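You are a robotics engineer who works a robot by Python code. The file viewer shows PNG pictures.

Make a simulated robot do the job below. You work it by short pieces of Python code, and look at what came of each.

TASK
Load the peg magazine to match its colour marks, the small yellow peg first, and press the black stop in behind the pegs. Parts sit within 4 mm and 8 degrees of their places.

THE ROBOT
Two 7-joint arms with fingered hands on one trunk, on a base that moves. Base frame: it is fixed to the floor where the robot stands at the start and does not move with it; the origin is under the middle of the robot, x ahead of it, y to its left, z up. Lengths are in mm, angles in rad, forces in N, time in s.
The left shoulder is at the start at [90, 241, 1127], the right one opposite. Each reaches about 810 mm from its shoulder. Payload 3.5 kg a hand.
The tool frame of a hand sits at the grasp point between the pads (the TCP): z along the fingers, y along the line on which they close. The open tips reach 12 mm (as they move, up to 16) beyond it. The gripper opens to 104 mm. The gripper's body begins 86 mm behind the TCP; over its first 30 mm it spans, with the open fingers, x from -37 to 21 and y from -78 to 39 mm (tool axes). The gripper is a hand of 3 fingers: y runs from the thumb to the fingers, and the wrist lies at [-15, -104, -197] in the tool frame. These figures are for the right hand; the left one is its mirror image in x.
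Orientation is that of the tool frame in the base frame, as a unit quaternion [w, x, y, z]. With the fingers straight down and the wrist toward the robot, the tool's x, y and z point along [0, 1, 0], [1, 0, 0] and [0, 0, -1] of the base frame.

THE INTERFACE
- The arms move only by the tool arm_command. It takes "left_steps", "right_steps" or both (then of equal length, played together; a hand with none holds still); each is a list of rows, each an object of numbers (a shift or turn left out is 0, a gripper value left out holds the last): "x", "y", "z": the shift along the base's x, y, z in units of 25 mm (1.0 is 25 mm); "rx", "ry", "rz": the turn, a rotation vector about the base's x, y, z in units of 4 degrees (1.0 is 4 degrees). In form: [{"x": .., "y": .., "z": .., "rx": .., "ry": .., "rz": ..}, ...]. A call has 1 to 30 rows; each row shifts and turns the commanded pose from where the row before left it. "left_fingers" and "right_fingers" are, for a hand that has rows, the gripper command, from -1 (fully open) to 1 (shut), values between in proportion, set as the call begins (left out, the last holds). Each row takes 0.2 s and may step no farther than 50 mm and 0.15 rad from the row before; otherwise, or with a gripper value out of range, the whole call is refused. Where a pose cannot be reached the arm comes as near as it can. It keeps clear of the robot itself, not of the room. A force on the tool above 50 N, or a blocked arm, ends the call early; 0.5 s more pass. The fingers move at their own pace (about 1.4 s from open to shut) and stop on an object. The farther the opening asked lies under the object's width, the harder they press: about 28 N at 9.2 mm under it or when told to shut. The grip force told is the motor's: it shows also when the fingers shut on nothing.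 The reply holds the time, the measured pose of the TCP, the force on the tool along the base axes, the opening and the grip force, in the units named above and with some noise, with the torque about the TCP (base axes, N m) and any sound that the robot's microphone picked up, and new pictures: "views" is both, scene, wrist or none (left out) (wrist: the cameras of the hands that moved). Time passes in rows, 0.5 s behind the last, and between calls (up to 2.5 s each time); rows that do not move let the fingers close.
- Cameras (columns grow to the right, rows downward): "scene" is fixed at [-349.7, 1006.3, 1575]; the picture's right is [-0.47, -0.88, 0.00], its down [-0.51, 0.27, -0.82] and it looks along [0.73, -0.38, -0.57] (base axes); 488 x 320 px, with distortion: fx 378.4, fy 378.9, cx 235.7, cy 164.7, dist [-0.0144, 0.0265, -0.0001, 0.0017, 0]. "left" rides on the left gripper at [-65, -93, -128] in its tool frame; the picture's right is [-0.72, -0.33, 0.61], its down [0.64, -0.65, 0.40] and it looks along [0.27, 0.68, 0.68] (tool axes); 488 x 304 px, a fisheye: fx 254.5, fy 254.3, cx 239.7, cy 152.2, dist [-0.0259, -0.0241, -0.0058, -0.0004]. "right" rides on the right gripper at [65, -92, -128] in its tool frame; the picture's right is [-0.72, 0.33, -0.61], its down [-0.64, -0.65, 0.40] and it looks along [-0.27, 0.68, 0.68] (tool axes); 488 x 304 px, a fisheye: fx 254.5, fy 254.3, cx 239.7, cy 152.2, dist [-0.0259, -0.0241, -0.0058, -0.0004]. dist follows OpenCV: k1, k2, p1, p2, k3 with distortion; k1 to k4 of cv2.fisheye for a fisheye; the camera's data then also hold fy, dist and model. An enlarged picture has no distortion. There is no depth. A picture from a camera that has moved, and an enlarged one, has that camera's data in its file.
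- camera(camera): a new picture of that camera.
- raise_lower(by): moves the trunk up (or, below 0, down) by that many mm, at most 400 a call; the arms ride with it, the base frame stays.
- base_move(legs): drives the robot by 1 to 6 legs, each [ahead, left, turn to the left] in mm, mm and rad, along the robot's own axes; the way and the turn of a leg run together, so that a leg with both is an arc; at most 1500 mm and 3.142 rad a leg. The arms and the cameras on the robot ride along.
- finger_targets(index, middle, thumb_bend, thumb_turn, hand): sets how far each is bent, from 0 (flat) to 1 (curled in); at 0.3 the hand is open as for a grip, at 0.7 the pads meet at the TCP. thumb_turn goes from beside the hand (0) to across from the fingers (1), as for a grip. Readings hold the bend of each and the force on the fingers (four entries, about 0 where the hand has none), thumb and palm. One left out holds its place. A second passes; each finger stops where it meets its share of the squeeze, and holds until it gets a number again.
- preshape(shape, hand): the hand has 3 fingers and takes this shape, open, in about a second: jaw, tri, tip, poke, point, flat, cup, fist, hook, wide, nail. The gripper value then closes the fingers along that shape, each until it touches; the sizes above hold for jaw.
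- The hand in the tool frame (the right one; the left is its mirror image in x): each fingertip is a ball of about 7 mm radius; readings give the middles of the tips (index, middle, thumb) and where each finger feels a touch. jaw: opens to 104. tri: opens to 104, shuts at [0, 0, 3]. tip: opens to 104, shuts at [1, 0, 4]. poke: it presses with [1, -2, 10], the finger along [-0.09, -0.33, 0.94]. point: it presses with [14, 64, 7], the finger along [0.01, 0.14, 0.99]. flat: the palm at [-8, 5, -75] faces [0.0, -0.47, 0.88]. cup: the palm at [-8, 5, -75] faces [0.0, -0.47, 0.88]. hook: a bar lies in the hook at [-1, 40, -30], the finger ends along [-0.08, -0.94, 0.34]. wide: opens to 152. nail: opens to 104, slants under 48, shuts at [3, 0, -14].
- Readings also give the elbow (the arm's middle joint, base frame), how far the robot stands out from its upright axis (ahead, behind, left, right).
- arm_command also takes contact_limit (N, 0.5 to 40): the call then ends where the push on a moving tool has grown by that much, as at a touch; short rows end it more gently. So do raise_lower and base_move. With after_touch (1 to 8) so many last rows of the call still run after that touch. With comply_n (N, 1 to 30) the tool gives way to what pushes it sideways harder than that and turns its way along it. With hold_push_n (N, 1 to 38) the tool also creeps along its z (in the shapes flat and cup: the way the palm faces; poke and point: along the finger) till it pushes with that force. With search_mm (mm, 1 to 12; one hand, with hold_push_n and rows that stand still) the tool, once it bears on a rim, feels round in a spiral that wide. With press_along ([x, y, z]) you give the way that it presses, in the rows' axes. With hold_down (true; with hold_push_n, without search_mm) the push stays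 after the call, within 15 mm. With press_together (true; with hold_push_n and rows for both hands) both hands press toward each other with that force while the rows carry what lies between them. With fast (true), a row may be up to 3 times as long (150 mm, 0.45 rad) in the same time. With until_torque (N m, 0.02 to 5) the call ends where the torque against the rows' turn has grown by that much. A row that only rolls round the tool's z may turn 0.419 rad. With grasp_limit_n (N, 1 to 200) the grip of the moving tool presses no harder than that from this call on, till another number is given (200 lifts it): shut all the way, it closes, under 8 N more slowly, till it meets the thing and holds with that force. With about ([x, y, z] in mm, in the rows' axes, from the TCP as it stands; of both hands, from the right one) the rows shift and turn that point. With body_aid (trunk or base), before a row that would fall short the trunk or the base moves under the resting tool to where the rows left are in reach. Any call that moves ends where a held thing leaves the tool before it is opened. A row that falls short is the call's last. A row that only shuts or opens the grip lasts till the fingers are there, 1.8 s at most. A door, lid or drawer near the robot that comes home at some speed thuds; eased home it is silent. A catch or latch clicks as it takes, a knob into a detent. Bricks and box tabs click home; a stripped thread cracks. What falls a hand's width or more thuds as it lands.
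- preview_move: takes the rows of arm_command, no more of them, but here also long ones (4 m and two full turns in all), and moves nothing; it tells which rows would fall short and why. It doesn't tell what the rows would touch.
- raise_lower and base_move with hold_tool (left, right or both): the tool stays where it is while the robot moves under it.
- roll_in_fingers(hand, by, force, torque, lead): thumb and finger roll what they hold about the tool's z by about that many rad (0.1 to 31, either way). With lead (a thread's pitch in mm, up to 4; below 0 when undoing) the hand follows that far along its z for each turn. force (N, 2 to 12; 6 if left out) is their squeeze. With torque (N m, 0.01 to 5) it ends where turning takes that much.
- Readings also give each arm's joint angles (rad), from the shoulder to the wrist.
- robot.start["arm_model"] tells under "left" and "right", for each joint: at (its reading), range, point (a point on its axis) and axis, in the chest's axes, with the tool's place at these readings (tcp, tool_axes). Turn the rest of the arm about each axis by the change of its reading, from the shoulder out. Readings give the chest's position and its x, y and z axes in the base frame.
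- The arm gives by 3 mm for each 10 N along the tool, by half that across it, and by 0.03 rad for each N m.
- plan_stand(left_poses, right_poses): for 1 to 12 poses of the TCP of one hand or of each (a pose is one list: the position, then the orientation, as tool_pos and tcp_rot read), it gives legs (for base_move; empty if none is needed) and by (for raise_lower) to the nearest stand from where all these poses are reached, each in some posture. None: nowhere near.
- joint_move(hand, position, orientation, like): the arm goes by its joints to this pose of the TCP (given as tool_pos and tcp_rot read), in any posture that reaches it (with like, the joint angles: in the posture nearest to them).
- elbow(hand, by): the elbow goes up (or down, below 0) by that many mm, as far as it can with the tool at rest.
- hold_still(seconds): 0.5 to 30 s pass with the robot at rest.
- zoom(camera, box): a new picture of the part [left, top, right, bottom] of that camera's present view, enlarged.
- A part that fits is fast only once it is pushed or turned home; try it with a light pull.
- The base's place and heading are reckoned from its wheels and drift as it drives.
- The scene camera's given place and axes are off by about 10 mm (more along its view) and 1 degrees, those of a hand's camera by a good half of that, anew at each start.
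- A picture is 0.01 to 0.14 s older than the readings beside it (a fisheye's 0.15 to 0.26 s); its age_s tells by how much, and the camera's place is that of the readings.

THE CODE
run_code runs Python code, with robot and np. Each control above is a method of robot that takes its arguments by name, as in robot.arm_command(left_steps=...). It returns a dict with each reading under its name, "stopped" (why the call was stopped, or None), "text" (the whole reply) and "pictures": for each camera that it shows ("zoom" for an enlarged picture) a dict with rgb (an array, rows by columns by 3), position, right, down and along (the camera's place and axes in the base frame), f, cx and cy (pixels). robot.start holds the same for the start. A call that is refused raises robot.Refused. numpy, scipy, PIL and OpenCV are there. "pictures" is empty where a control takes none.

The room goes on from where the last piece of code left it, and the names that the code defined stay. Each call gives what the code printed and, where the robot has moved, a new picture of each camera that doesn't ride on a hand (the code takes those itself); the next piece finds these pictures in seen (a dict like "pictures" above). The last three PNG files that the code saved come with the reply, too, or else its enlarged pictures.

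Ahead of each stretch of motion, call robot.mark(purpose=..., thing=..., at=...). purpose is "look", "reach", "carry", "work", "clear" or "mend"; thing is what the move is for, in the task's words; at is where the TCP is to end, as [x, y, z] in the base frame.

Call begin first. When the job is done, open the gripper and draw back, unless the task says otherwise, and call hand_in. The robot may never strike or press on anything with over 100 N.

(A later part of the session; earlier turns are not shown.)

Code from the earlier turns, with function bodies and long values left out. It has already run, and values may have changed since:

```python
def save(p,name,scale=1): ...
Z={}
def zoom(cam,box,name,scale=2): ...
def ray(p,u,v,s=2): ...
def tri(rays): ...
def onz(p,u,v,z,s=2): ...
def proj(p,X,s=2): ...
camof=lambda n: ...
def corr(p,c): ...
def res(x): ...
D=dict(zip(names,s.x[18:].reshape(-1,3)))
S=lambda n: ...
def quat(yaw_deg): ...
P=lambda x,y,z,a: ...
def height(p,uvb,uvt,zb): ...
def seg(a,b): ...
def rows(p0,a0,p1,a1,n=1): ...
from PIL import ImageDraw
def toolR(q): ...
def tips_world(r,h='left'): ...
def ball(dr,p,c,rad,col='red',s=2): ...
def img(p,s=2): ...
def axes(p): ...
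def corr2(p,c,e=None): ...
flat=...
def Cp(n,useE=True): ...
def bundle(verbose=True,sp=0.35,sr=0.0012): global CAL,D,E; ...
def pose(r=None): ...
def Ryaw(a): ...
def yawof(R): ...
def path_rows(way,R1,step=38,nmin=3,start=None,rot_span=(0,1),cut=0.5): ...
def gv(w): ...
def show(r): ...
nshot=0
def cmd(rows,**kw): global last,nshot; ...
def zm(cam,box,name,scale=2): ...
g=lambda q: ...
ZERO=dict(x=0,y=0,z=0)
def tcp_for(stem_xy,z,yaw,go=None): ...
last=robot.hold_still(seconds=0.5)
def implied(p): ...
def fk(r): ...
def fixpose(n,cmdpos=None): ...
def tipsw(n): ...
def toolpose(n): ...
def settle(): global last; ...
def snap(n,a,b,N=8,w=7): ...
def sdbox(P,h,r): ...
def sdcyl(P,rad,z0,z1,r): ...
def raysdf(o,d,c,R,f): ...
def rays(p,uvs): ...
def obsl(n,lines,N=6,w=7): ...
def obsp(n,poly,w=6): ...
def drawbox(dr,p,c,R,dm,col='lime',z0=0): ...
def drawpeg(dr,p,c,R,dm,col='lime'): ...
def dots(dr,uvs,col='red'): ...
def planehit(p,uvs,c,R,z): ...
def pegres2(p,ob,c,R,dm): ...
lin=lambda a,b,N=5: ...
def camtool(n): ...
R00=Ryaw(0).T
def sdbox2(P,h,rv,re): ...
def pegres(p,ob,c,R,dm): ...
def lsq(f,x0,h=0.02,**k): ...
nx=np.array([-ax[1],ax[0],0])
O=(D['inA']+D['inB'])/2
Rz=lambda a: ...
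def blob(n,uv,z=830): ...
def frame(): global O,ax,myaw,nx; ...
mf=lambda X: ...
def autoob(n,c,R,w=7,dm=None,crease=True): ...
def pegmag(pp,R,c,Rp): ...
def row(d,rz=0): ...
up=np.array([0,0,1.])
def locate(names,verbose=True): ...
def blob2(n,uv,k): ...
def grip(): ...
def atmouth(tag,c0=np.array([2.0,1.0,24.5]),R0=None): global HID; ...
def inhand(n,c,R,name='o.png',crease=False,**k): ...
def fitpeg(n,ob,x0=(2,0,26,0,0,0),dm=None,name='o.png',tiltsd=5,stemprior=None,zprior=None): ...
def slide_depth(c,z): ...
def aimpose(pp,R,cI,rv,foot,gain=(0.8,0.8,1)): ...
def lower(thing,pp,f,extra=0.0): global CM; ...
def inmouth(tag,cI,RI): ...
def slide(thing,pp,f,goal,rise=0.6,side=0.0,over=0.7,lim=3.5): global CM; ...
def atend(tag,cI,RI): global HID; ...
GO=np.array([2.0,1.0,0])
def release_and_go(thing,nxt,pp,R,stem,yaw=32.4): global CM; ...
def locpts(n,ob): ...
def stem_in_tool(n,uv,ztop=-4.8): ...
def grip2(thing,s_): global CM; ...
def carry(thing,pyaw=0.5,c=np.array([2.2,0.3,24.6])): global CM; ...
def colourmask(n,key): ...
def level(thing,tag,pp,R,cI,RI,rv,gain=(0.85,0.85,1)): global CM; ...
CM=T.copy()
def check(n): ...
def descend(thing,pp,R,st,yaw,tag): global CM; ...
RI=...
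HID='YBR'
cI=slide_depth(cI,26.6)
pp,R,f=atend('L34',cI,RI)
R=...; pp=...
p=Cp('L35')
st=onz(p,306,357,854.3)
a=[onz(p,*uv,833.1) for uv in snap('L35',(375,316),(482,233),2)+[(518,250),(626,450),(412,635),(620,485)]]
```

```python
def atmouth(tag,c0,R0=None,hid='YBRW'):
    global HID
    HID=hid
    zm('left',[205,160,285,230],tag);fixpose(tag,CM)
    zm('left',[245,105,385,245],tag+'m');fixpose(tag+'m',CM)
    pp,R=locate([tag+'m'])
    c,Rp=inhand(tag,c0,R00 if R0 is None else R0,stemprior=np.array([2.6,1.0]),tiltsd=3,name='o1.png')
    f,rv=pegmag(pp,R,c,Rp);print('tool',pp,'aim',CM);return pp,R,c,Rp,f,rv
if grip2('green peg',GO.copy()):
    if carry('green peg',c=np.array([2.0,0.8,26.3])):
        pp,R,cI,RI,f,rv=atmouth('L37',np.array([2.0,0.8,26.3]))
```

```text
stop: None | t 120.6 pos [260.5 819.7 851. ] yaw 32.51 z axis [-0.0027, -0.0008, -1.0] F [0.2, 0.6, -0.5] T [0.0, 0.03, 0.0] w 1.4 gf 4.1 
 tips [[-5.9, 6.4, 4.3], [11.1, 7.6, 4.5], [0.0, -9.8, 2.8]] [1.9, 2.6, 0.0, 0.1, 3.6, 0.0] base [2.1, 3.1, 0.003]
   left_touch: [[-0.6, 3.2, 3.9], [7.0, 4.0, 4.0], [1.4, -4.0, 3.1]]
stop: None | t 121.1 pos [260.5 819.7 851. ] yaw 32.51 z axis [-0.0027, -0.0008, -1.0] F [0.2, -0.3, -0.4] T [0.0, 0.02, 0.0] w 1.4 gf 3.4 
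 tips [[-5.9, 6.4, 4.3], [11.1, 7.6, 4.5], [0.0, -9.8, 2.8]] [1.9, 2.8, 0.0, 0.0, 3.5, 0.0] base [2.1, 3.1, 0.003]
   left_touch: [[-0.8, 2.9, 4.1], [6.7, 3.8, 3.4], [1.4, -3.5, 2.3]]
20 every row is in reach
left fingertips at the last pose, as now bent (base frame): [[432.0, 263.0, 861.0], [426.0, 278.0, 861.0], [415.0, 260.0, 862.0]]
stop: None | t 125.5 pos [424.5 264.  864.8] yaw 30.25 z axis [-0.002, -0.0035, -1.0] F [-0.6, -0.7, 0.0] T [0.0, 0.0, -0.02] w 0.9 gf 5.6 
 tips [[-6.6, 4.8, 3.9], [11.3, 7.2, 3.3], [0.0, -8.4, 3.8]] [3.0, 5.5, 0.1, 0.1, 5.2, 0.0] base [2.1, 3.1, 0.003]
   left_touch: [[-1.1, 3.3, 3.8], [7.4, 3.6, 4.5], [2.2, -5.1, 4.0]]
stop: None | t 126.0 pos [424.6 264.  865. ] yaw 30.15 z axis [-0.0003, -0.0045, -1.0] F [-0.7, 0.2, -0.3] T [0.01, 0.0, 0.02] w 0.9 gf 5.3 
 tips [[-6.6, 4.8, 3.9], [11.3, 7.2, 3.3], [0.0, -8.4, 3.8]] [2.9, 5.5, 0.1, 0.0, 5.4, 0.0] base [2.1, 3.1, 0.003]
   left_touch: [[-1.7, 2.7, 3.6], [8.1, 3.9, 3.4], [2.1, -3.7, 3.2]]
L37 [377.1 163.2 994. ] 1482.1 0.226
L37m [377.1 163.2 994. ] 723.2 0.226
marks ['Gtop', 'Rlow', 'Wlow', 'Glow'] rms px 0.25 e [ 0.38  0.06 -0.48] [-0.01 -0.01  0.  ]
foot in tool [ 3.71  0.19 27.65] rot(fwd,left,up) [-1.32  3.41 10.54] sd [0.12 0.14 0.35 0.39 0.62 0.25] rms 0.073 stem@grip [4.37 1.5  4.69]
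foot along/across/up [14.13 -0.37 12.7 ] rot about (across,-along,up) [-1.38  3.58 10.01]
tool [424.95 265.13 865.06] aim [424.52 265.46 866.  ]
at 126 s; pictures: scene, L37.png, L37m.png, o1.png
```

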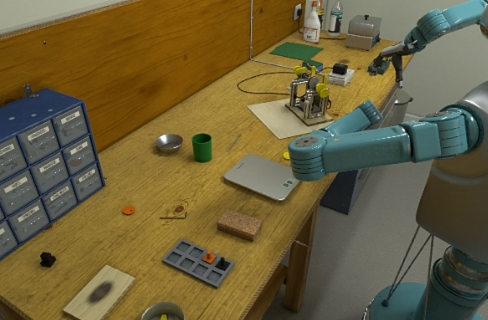

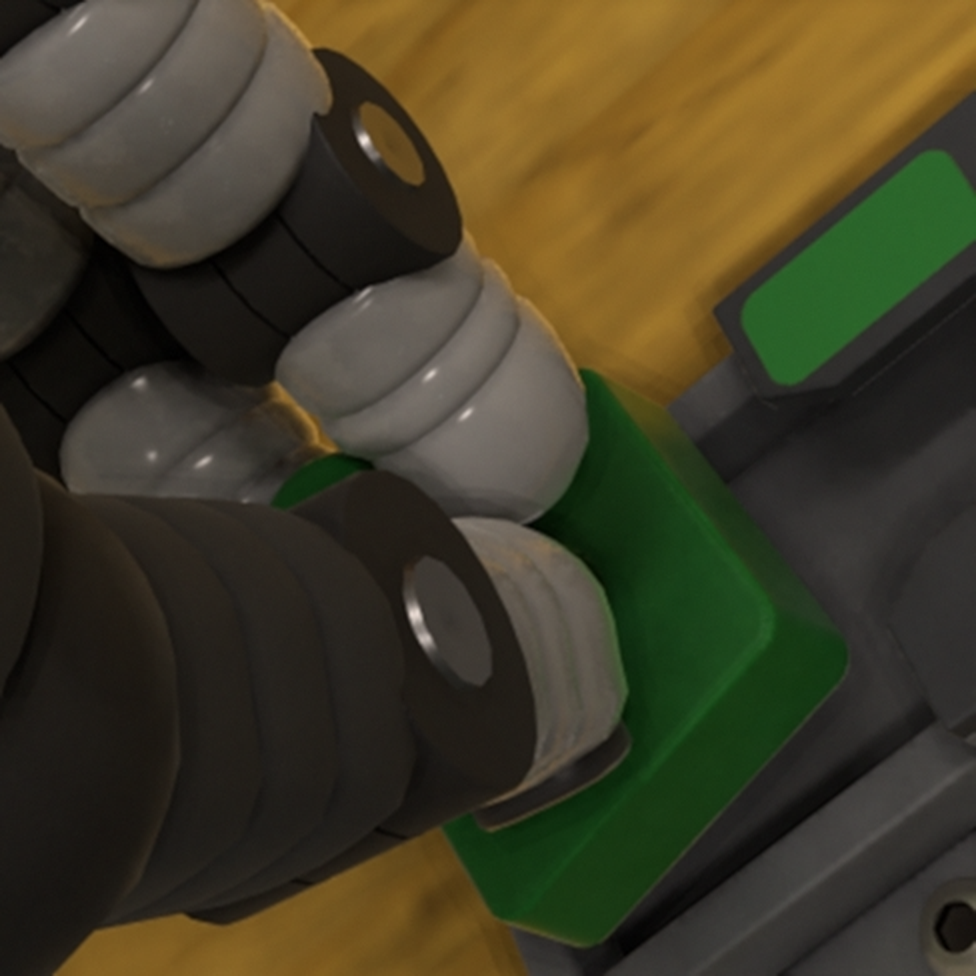

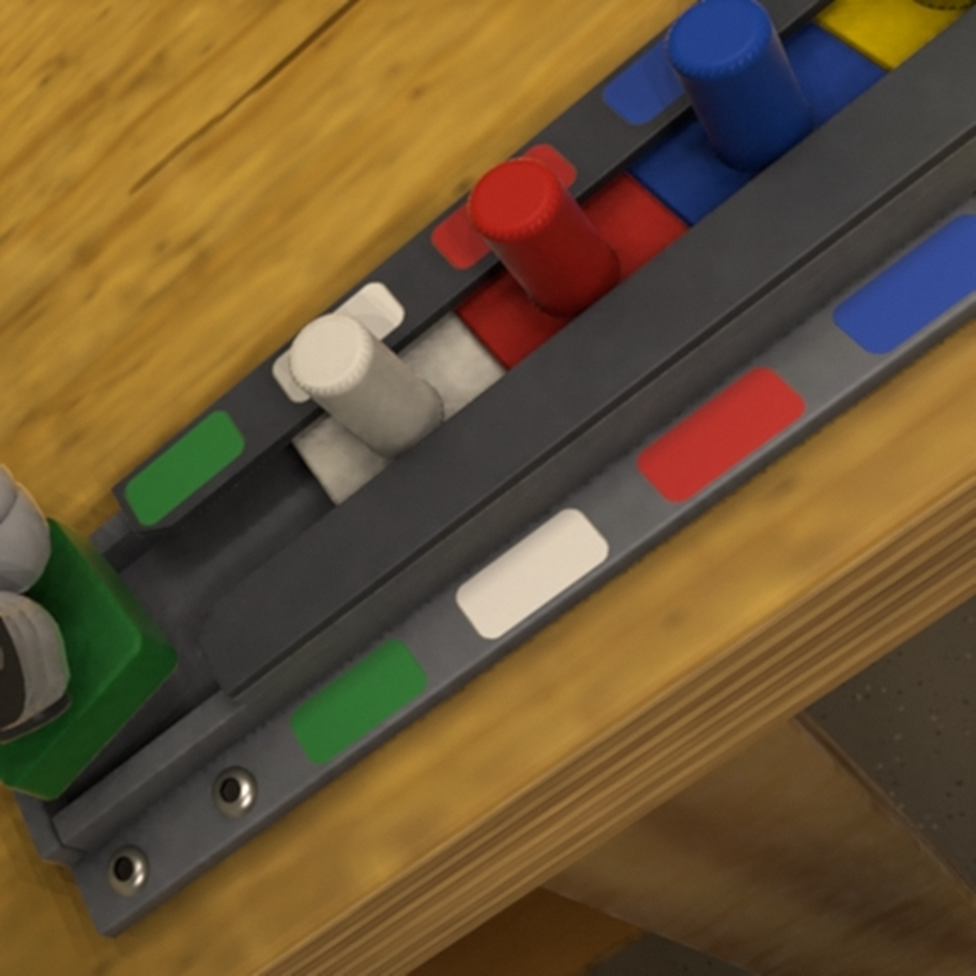

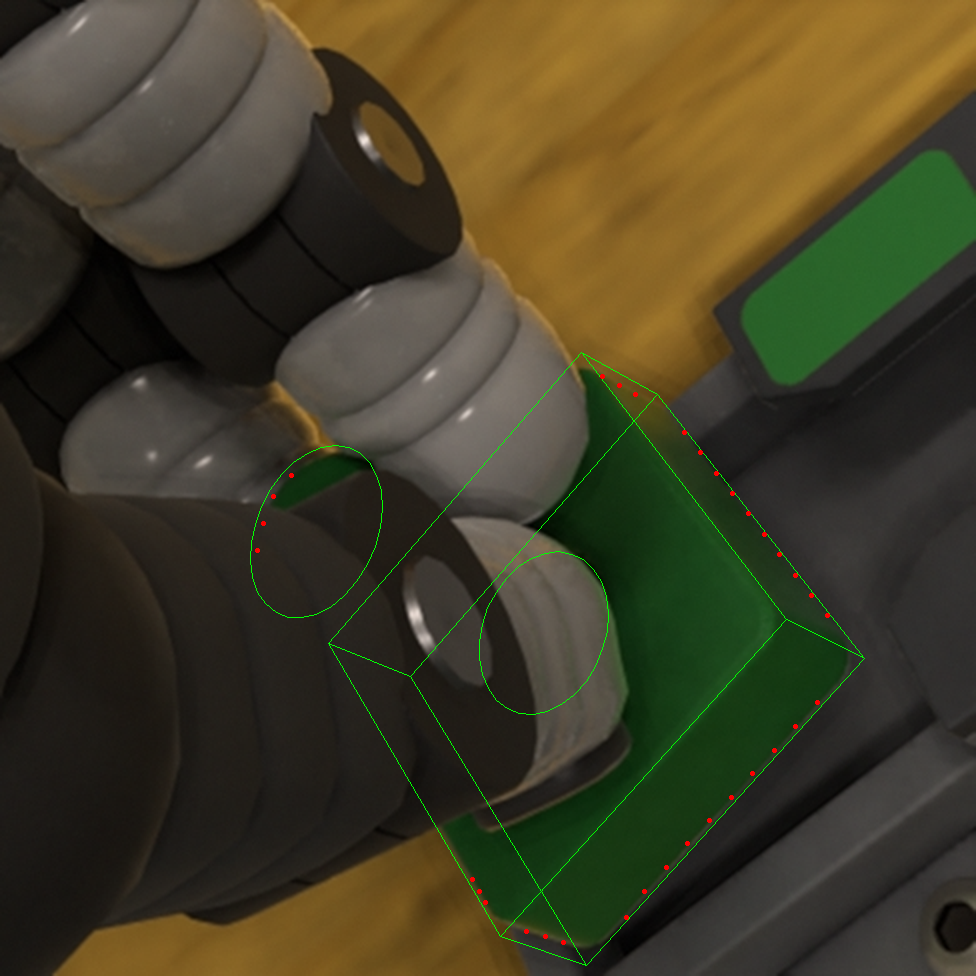

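```python
cI=slide_depth(cI,26.95);f,rv=pegmag(pp,R,cI,RI)
pp,R,f,rv=level('green peg','L38',pp,R,cI,RI,rv,gain=(0.6,0.7,1))
```

```text
foot along/across/up [14.44 -0.8  13.4 ] rot about (across,-along,up) [-1.38  3.58 10.01]
stop: None | t 127.1 pos [424.7 263.9 861.9] yaw 20.03 z axis [0.0339, 0.0275, -0.999] F [-0.3, -0.4, 0.2] T [0.01, -0.02, 0.0] w 0.8 gf 5.3 
 tips [[-6.6, 4.8, 3.9], [11.3, 7.2, 3.3], [0.0, -8.4, 3.8]] [3.0, 5.5, 0.0, 0.0, 5.3, 0.0] base [2.1, 3.1, 0.003]
   left_touch: [[-1.6, 3.0, 3.9], [8.4, 4.2, 3.5], [2.1, -3.9, 2.8]]
stop: None | t 127.6 pos [424.7 263.9 861.9] yaw 19.93 z axis [0.0355, 0.0263, -0.999] F [-0.4, 0.2, -0.5] T [0.02, 0.01, 0.01] w 0.8 gf 5.0 
 tips [[-6.6, 4.8, 3.9], [11.3, 7.2, 3.3], [0.0, -8.4, 3.8]] [3.1, 5.6, 0.1, 0.0, 5.2, 0.1] base [2.1, 3.1, 0.003]
   left_touch: [[-2.2, 3.5, 4.5], [8.6, 4.0, 3.1], [2.5, -3.5, 3.4]]
L38m [354.3 167.3 984.4] 723.2 0.237
L38 [354.3 167.3 984.4] 1482.1 0.237
marks ['Gtop', 'Blow', 'Rlow', 'Wlow', 'Glow'] rms px 0.17 e [ 0.24  0.18 -0.04] [-0.01 -0.01  0.01]
foot along/across/up [15.18  0.24  9.94] rot about (across,-along,up) [-0.7   0.92 -0.15]
tool [424.68 263.92 861.53] aim [424.69 263.64 861.38]
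at 128 s; pictures: scene, L38m.png, L38.png, o1.png
```

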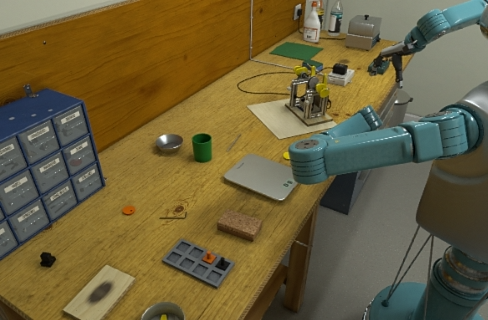

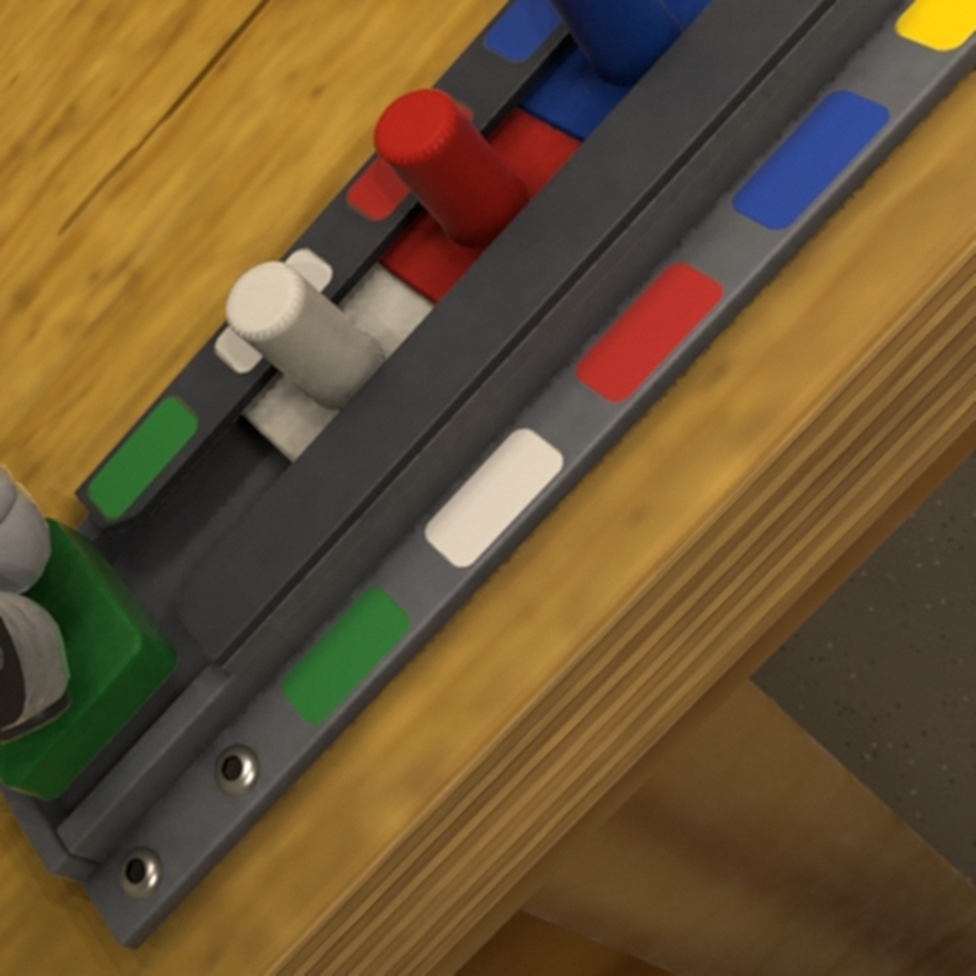

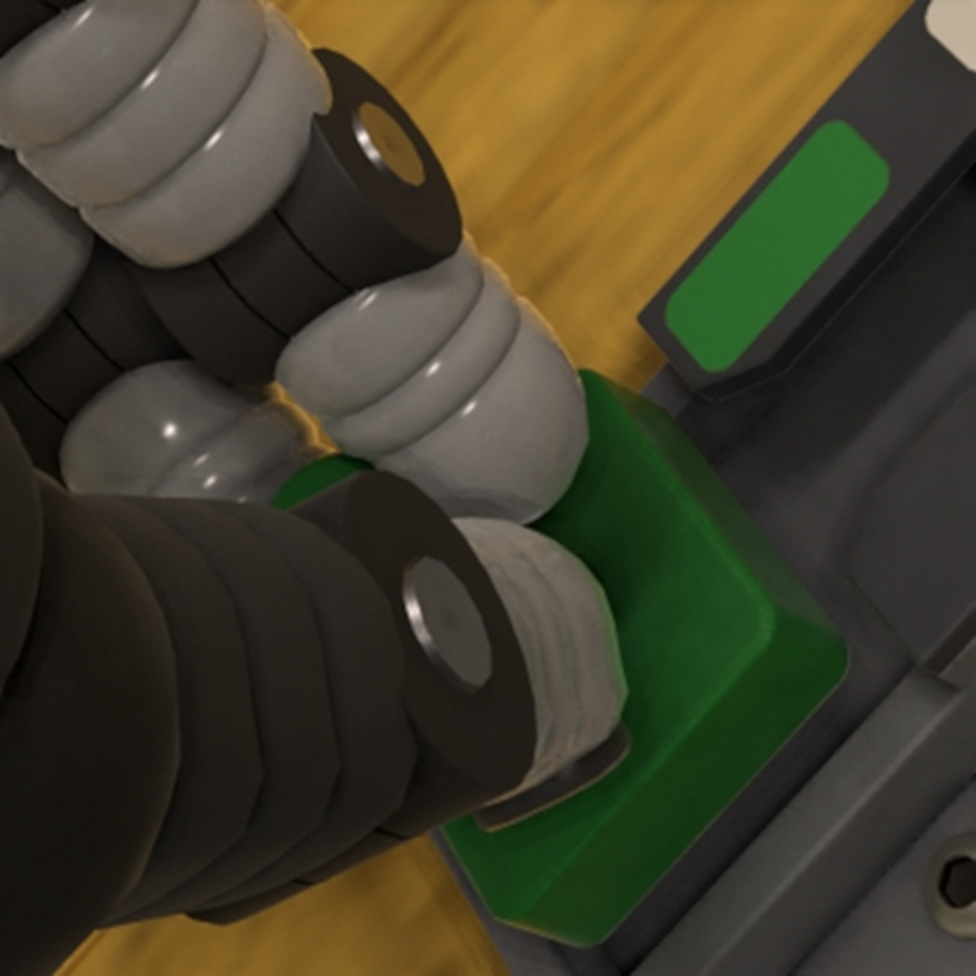

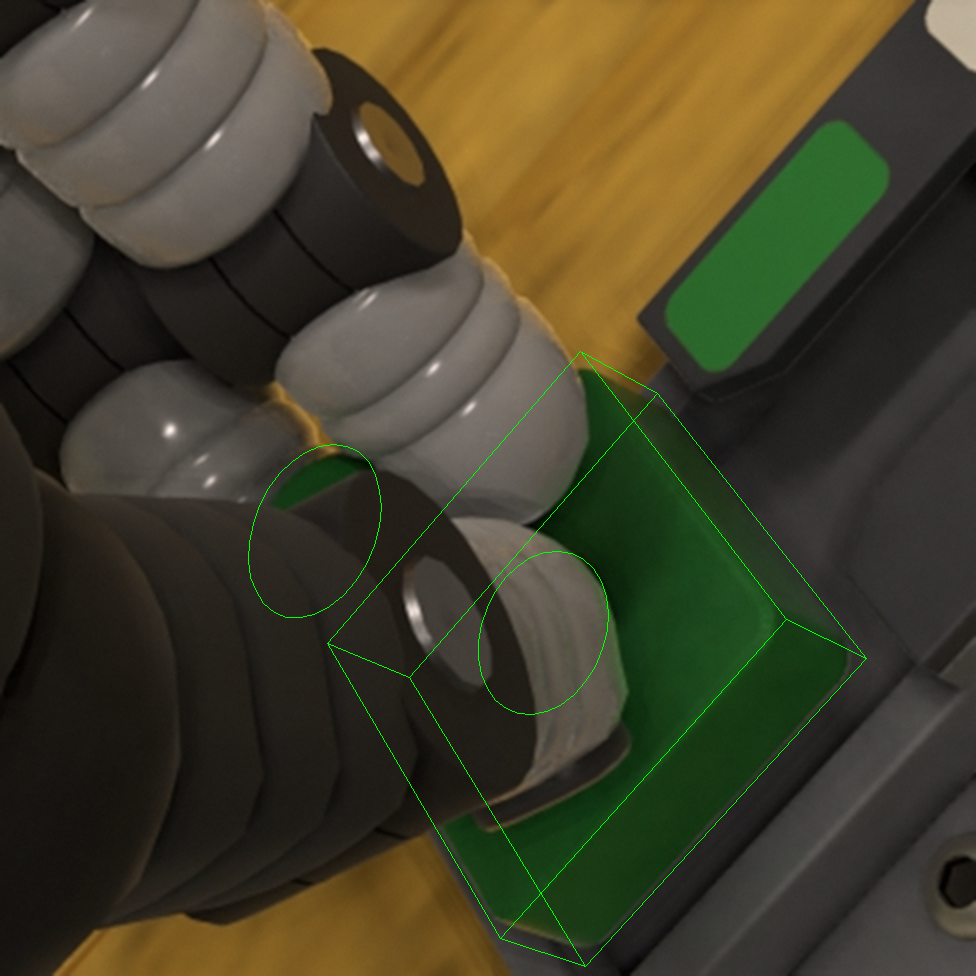

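```python
p=Cp('L37m');rear=np.mean([mf(onz(p,*uv,O[2]+8.0))[0] for uv in snap('L37m',(297,446),(334,498),4,5)]);print('white rear',rear)
print('tops',[mf(onz(p,*uv,O[2]+29.4)) for uv in[(329,352),(512,198),(717,33)]])
lower('green peg',pp,f)
pp,R,f,rv=inmouth('L39',cI,RI)
if last['stopped'] is None and f[2]<1.2 and np.linalg.norm(last['left_mean force'])<2.5:
    slide('green peg',pp,f,rear-12.9,rise=0.0,side=float(np.clip(-0.2-f[1],-0.4,0.4)),over=1.3)
    pp,R,f=atend('L40',cI,RI)
```

```text
white rear 54.478130878078034
tops [array([67.71, -0.16, 29.4 ]), array([93.66,  0.18, 29.4 ]), array([119.82,  -0.2 ,  29.4 ])]
stop: None | t 129.5 pos [423.  263.1 851.3] yaw 19.93 z axis [0.0355, 0.0263, -0.999] F [1.3, 0.2, 0.3] T [-0.02, 0.0, 0.02] w 0.8 gf 4.5 
 tips [[-6.6, 4.8, 3.9], [11.3, 7.2, 3.3], [0.0, -8.4, 3.8]] [3.0, 5.6, 0.0, 0.0, 5.3, 0.1] base [2.1, 3.1, 0.003]
   left_touch: [[-0.6, 3.0, 4.2], [7.8, 4.4, 4.2], [1.7, -4.4, 2.8]]
stop: None | t 130.0 pos [423.  263.1 851.4] yaw 19.93 z axis [0.0355, 0.0263, -0.999] F [0.5, -0.6, 0.8] T [0.0, -0.01, 0.02] w 0.8 gf 5.8 
 tips [[-6.6, 4.8, 3.9], [11.3, 7.2, 3.3], [0.0, -8.4, 3.8]] [3.0, 5.6, 0.0, 0.1, 5.4, 0.0] base [2.1, 3.1, 0.003]
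   left_touch: [[-1.1, 2.8, 3.7], [8.2, 3.6, 3.4], [2.6, -4.1, 2.8]]
mean [0.07, -0.14, 0.04]
L39m [355.4 167.9 974.3] 723.2 0.255
L39 [355.4 167.9 974.3] 1482.1 0.255
marks ['Gtop', 'Blow', 'Rlow', 'Wlow', 'Glow'] rms px 0.23 e [0.27 0.56 0.36] [ 0.   -0.02  0.03]
foot along/across/up [14.73  0.26  0.24] rot about (across,-along,up) [-0.72  0.91 -0.11]
tool [424.47 264.32 851.83] aim [424.61 263.77 851.59]
stop: None | t 132.1 pos [438.5 239.6 850.5] yaw 20.03 z axis [0.0355, 0.0264, -0.999] F [-0.7, 0.6, 0.2] T [-0.02, 0.02, 0.03] w 0.8 gf 5.1 
 tips [[-5.2, 4.9, 3.7], [11.3, 7.2, 3.3], [0.0, -8.4, 3.8]] [2.8, 5.9, 0.0, 0.0, 5.3, 0.0] base [2.1, 3.1, 0.003]
   left_touch: [[-0.9, 2.7, 2.8], [7.9, 4.0, 4.1], [2.4, -4.7, 3.1]]
stop: None | t 132.6 pos [438.4 239.3 850.5] yaw 20.03 z axis [0.0355, 0.0264, -0.999] F [-0.5, 1.2, 0.6] T [0.03, -0.01, 0.05] w 0.9 gf 4.4 
 tips [[-5.2, 4.9, 3.7], [11.3, 7.2, 3.3], [0.0, -8.4, 3.8]] [2.6, 6.1, 0.0, 0.0, 5.1, 0.0] base [2.1, 3.1, 0.003]
   left_touch: [[-1.2, 2.8, 3.4], [7.8, 3.9, 4.3], [2.3, -3.9, 3.4]]
mean along/across/up -0.483407475853376 -0.050171827643287044 0.29
L40 [368.5 143.9 975.8] 1482.1 0.236
L40m [368.5 143.9 975.8] 606.0 0.236
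marks ['Rlow', 'Wlow', 'Glow'] rms px 0.80 e [-0.19 -0.06  1.12] [ 0.03  0.01 -0.02]
foot along/across/up [42.67 -0.57  1.27] rot about (across,-along,up) [-0.6   0.92 -0.16]
tool [438.04 239.83 852.85] aim [438.5  239.91 851.83]
at 133 s; pictures: scene, o1.png, L40.png, L40m.png
```

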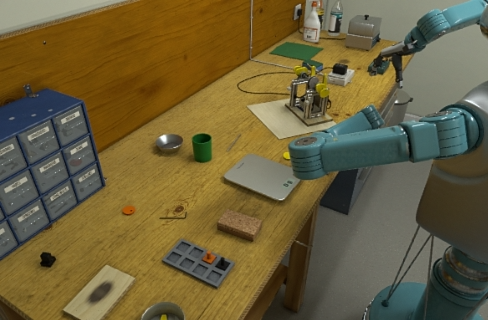

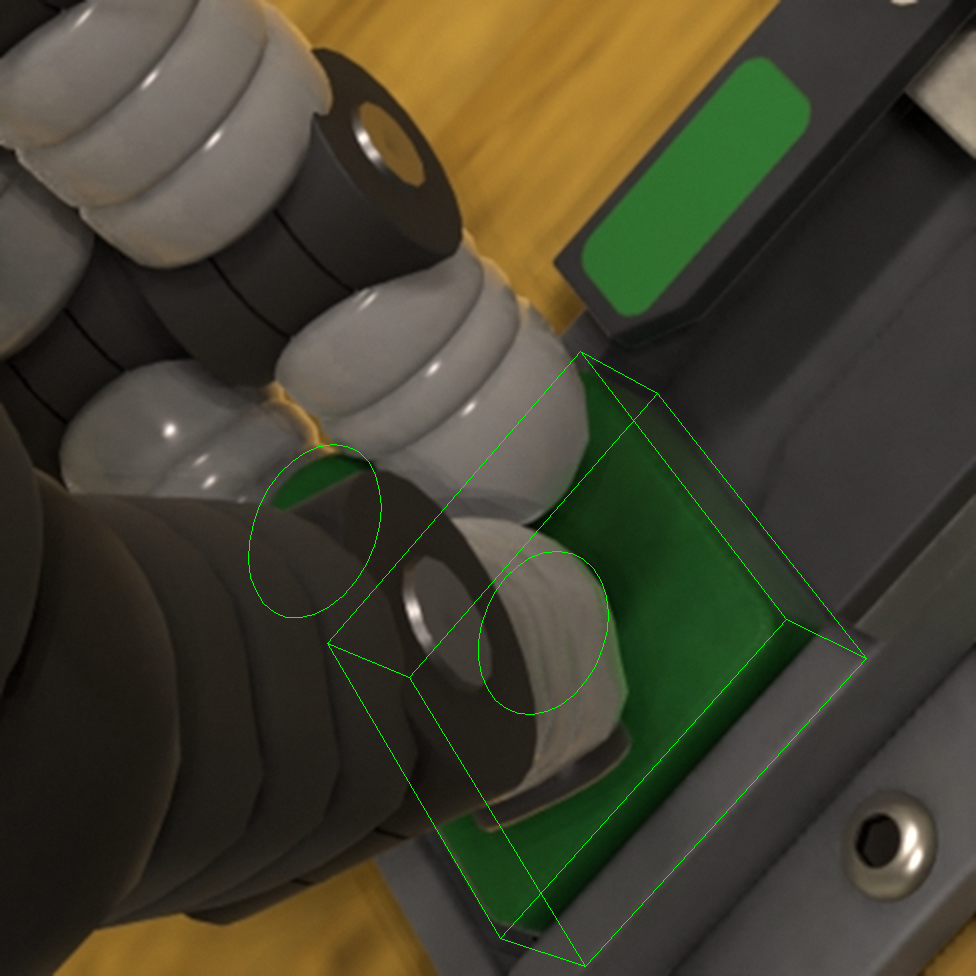

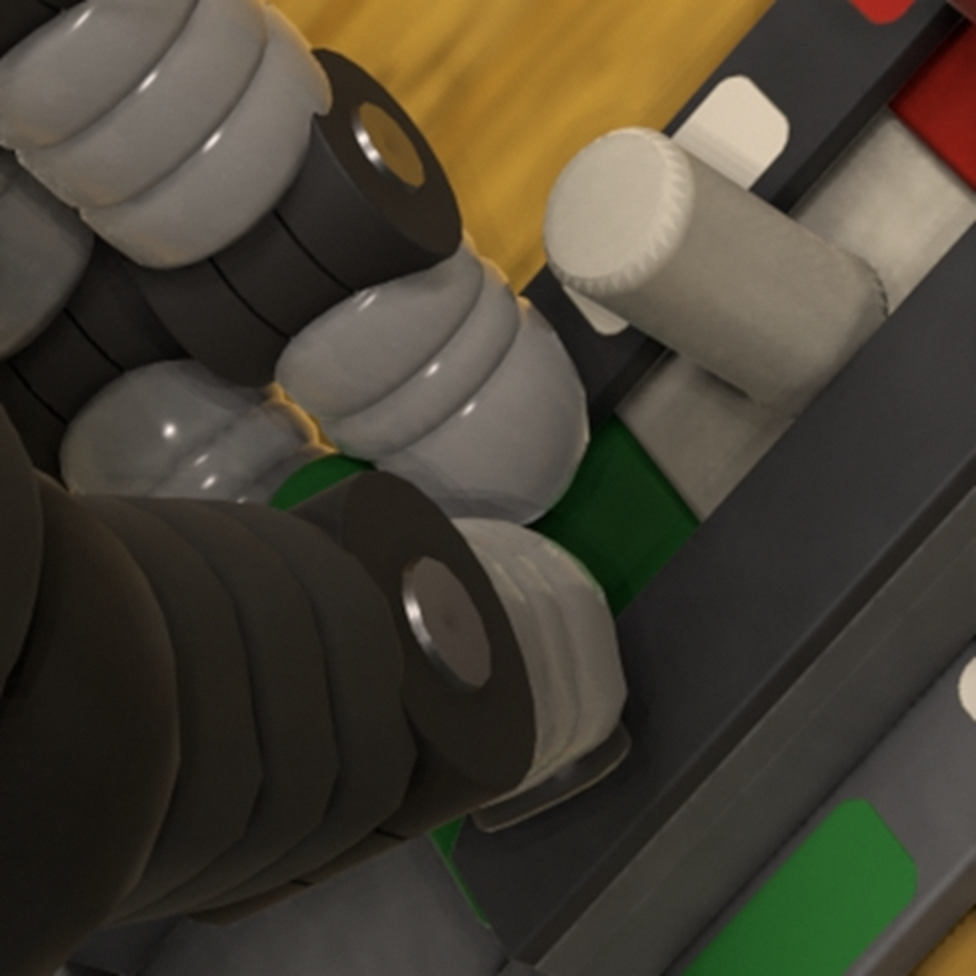

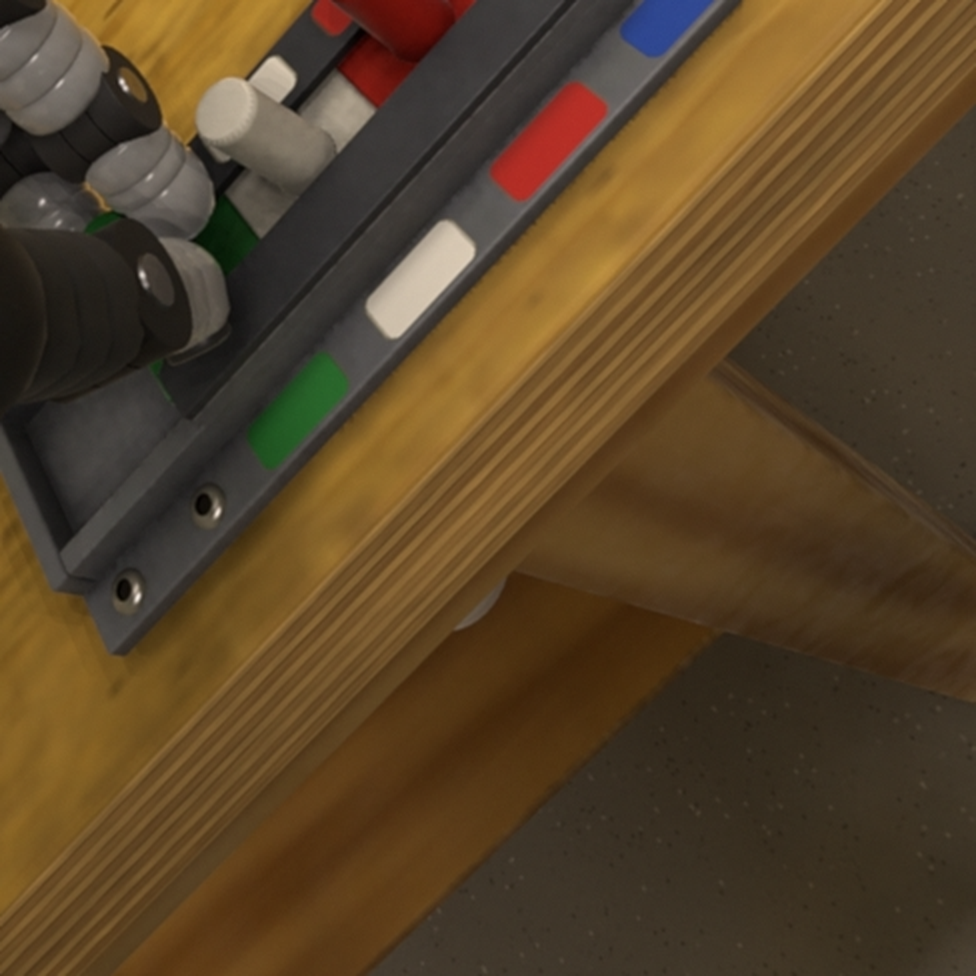

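```python
p=Cp('L40');print([mf(onz(p,*uv,O[2]+8.3)) for uv in[(622,420),(696,518),(434,840),(485,920)]])
p=Cp('leftpart');cab=[onz(p,*uv,821.4) for uv in[(393,138),(2,412)]];print('cabinet',cab,[c@nx for c in cab])
p=Cp('Sstop');zt=821.4
h=height(p,(552,521),(518,442),zt);top=[onz(p,*uv,zt+h) for uv in[(268,405),(518,443),(672,221)]]
SP=(top[0]+top[2])/2;print('stop',SP,SP@nx,h,seg(top[0],top[1]),seg(top[1],top[2]))
print('bench edge n',onz(Cp('L7m'),500,480,821.4)@nx,'plywood',onz(Cp('leftpart'),403,432,830),onz(Cp('leftpart'),238,600,830))
shift=np.array([-40,380,0.]);syaw=52.5
T=tcp_for(SP[:2],884,syaw)-shift;print(T)
rw0=[ZERO,row(up*6),row(up*12),row(up*12)];p1=pp+up*30
rw=path_rows([(455,340,915),T+[0,-60,25],T],Ryaw(syaw),step=45,start=(p1,R))
print(len(rw),robot.preview_move(left_steps=rw0+rw+[row(-up*20),row(-up*20),row([15,15,0])])['text'])
print(last['stands out'])
```

```text
[array([54.68,  7.18,  8.3 ]), array([54.56, -2.42,  8.3 ]), array([28.46, -3.96,  8.3 ]), array([ 28.64, -10.81,   8.3 ])]
cabinet [array([679.59, 936.99, 821.4 ]), array([ 503.2 , 1236.89,  821.4 ])] [np.float64(1062.78652845099), np.float64(1064.2814219237937)]
stop [ 433.25 1129.23  832.56] 949.165025816618 11.161872520158 (np.float64(25.4), np.float64(-128.0)) (np.float64(26.7), np.float64(-36.6))
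bench edge n 462.1608291061958 plywood [349.99 999.85 830.  ] [ 269.56 1113.97  830.  ]
[474.23 747.21 884.  ]
14 every row is in reach
left fingertips at the last pose, as now bent (base frame): [[496.0, 762.0, 838.0], [485.0, 774.0, 838.0], [484.0, 754.0, 839.0]]
[549.0, 240.0, 547.0, 341.0]
at 133 s; pictures: scene
```

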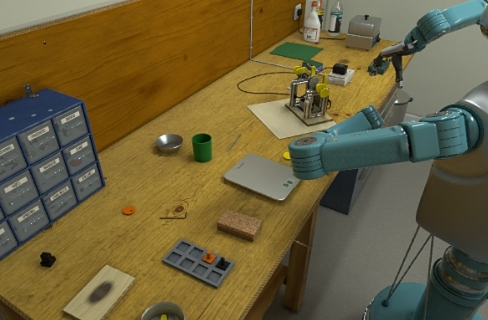

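```python
robot.mark(purpose='clear',thing='green peg',at=p1.tolist())
cmd(rw0,left_fingers=gv(24))
robot.mark(purpose='reach',thing='black stop',at=(T+shift).tolist())
cmd(rw,left_fingers=gv(38))
zm('scene',[305,138,355,180],'S41')
last=robot.base_move(legs=[[-40,380,0]]);nshot+=1;show(last);settle()
zm('left',[225,170,315,260],'L42');fixpose('L42')
zm('scene',[10,190,110,290],'S42')
```

```text
stop: None | t 134.8 pos [437.5 239.6 882.6] yaw 20.03 z axis [0.0383, 0.0269, -0.9989] F [0.0, -0.8, -0.3] T [0.0, -0.01, 0.0] w 22.7 gf 0.2 
 tips [[-6.5, 19.2, 4.5], [11.3, 20.3, 3.6], [-0.4, -19.9, 3.2]] [0.0, 0.0, 0.1, 0.1, 0.0, 0.0] base [2.1, 3.1, 0.003]
stop: None | t 138.0 pos [473.4 747.7 882.5] yaw 52.55 z axis [-0.0006, -0.0019, -1.0] F [-0.2, 1.2, -0.1] T [-0.03, 0.04, -0.01] w 36.9 gf 0.0 
 tips [[-6.2, 25.3, 3.9], [11.6, 26.0, 4.1], [0.2, -26.9, 2.1]] [0.0, 0.0, 0.1, 0.1, 0.0, 0.0] base [2.1, 3.1, 0.003]
S41 [-349.7 1006.3 1575. ] 2892.8 0.104
stop: None | t 140.7 pos [ 435.2 1126.6  881.4] yaw 52.44 z axis [0.0006, 0.0019, -1.0] F [0.6, -0.3, -1.2] T [0.0, -0.01, -0.04] w 36.9 gf 0.0 
 tips [[-6.2, 25.3, 3.9], [11.6, 26.0, 4.1], [0.2, -26.9, 2.1]] [0.1, 0.0, 0.0, 0.0, 0.0, 0.1] base [-39.6, 376.7, -0.002]
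stop: None | t 141.2 pos [ 435.  1126.9  881.7] yaw 52.44 z axis [0.0006, 0.0019, -1.0] F [-0.3, -0.2, 0.1] T [0.01, -0.01, -0.01] w 36.9 gf 0.1 
 tips [[-6.2, 25.3, 3.9], [11.6, 26.0, 4.1], [0.2, -26.9, 2.1]] [0.0, 0.0, 0.1, 0.0, 0.0, 0.0] base [-39.6, 377.2, -0.002]
L42 [ 430.4 1014.4 1009.7] 1217.7 0.234
S42 [-349.7 1006.3 1575. ] 1212.2 0.099
at 141 s; pictures: scene, S41.png, L42.png, S42.png
```

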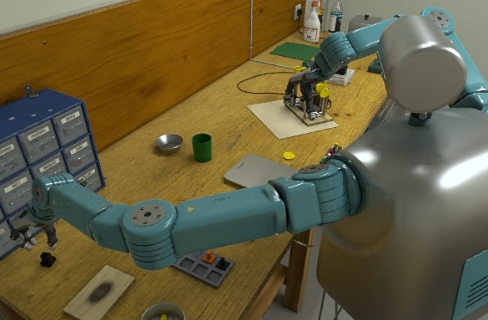

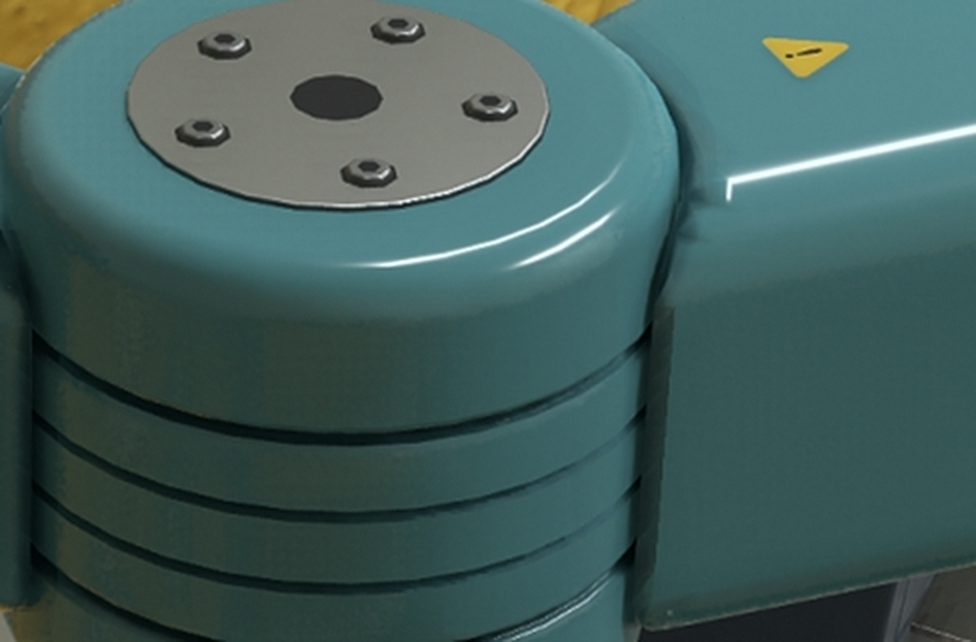

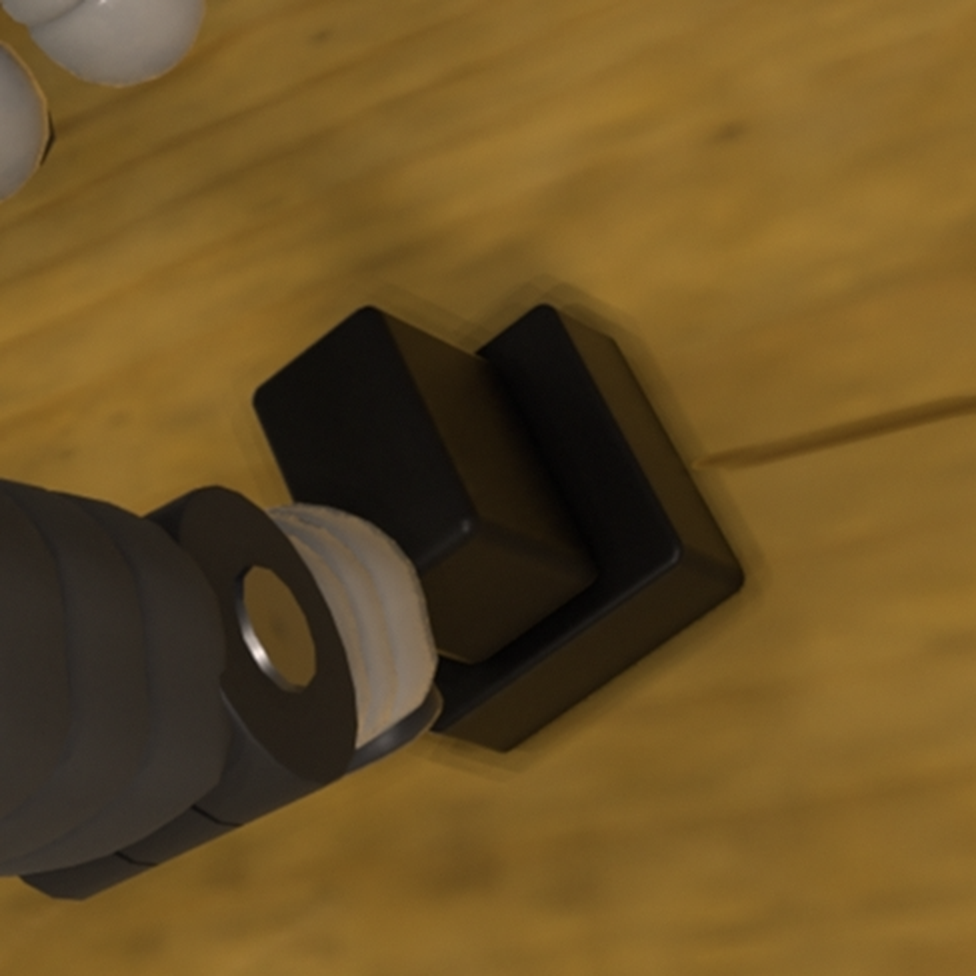

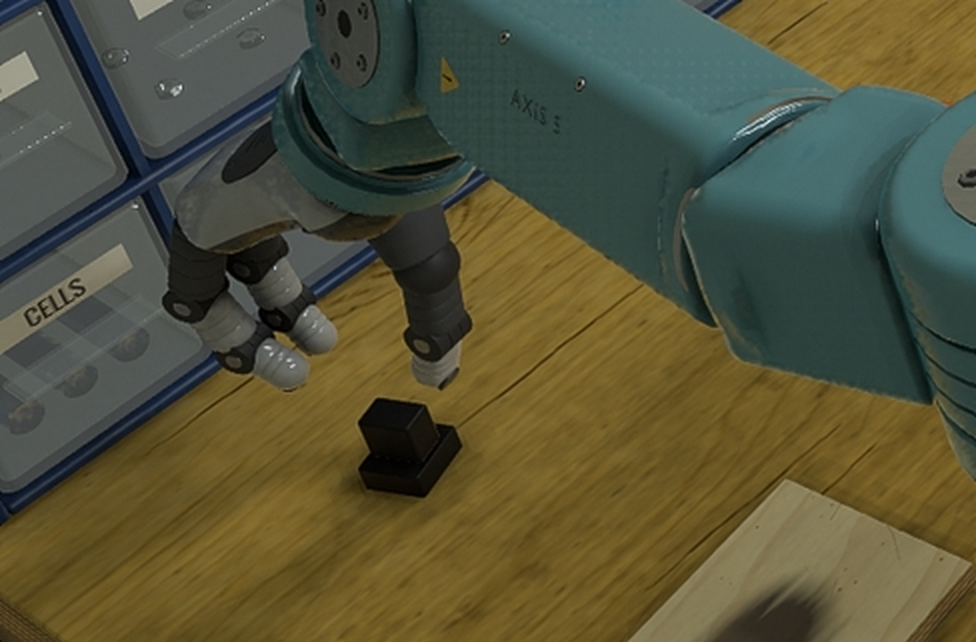

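```python
def stopres(p,ob,c,R,sm):
    # sm: foot x,y,h ; knob x,y,top ; radius
    r_=sm[6];k=0.3*r_;out=[]
    if len(ob['foot']): out+=list(raysdf(*rays(p,ob['foot']),c,R,lambda P:sdbox(P-[0,0,sm[2]/2],np.array(sm[:3])/2,r_)))
    if len(ob['knob']): out+=list(raysdf(*rays(p,ob['knob']),c,R,lambda P:sdbox(P-[0,0,(sm[5]+4)/2],np.array([sm[3],sm[4],sm[5]-4])/2,r_)))
    for kind,a_,sg,uvs in ob.get('cre',[]):
        z,hw={'foot':(sm[2]-k,sm[a_]/2-k),'knob':(sm[5]-k,sm[3+a_]/2-k),'root':(sm[2],sm[3+a_]/2)}[kind]
        out+=list((planehit(p,uvs,c,R,z)[:,a_]-sg*hw)*0.4)
    return np.array(out)
TS=np.arange(-32,32,0.1)
SO={'L42':dict(foot=obsl('L42',[((482,349),(535,309)),((555,308),(608,336)),((620,348),(740,565)),((738,592),(515,748)),((495,749),(440,734))]),
               knob=obsl('L42',[((260,388),(360,310)),((382,310),(468,351)),((256,412),(290,495))]),
               cre=[('foot',1,-1,lin((560,320),(676,540))),('foot',0,-1,lin((668,564),(450,722))),('knob',1,-1,lin((386,322),(468,510))),('knob',0,-1,lin((458,537),(422,566))),('root',1,-1,lin((498,368),(594,560))),('root',0,-1,lin((590,586),(485,657)))]),
    'Sstop':dict(foot=obsl('Sstop',[((275,395),(313,342)),((272,412),(303,478)),((315,486),(540,520)),((560,513),(700,315)),((702,295),(674,230)),((660,220),(598,212))]),
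               knob=obsl('Sstop',[((273,198),(340,110)),((360,103),(540,129)),((556,142),(586,205)),((272,220),(318,328))]),
               cre=[('foot',1,1,lin((285,411),(505,441))),('foot',0,-1,lin((528,425),(662,235))),('knob',1,1,lin((285,215),(465,240))),('knob',0,-1,lin((483,228),(545,142))),('root',1,1,lin((335,349),(520,375))),('root',0,-1,lin((545,365),(605,278)))])}
def f(x):
    R=Rz(x[3]);c=x[:3];sm=x[4:11]
    return np.concatenate([stopres(Cp('L42'),SO['L42'],c,R,sm)/0.08,stopres(Cp('Sstop'),SO['Sstop'],np.r_[x[11:13],821.4],Rz(x[13]),sm)/0.15,[(c[2]-821.4)/0.7,(sm[6]-1)/.3,(x[13]-x[3])/0.7]])
s=lsq(f,np.r_[433,1129,821.4,52.5,26,27.5,11,22,14,30,1,433,1129,52.5]);print(s.x,np.sqrt(np.mean(s.fun**2)))
SM=s.x[4:11].copy();sc=s.x[:3].copy();syaw=s.x[3]
def drawstop(dr,p,c,R,sm,col='lime'):
    drawbox(dr,p,c,R,sm[:3],col);drawbox(dr,p,c,R,[sm[3],sm[4],sm[5]-sm[2]],col,z0=sm[2])
for i,(n,c,R_) in enumerate([('L42',sc,Rz(syaw)),('Sstop',np.r_[s.x[11:13],821.4],Rz(s.x[13]))]):
    p=Cp(n);im=img(p);dr=ImageDraw.Draw(im);drawstop(dr,p,c,R_,SM);dots(dr,SO[n]['foot']+SO[n]['knob']+[u for e in SO[n]['cre'] for u in e[3]]);im.save(f'o{i}.png')
pp,R=toolpose('L42');print(pp,R.T@(sc-pp))
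```

```text
[ 429.94 1126.97  820.96   52.12   25.28   26.39   12.46   21.23   13.24   31.92    0.69  432.44 1129.13   51.88] 0.8828577181280137
[ 435.54 1127.55  881.92] [ 4.08 -4.16 60.94]
at 141 s; pictures: o0.png, o1.png
```

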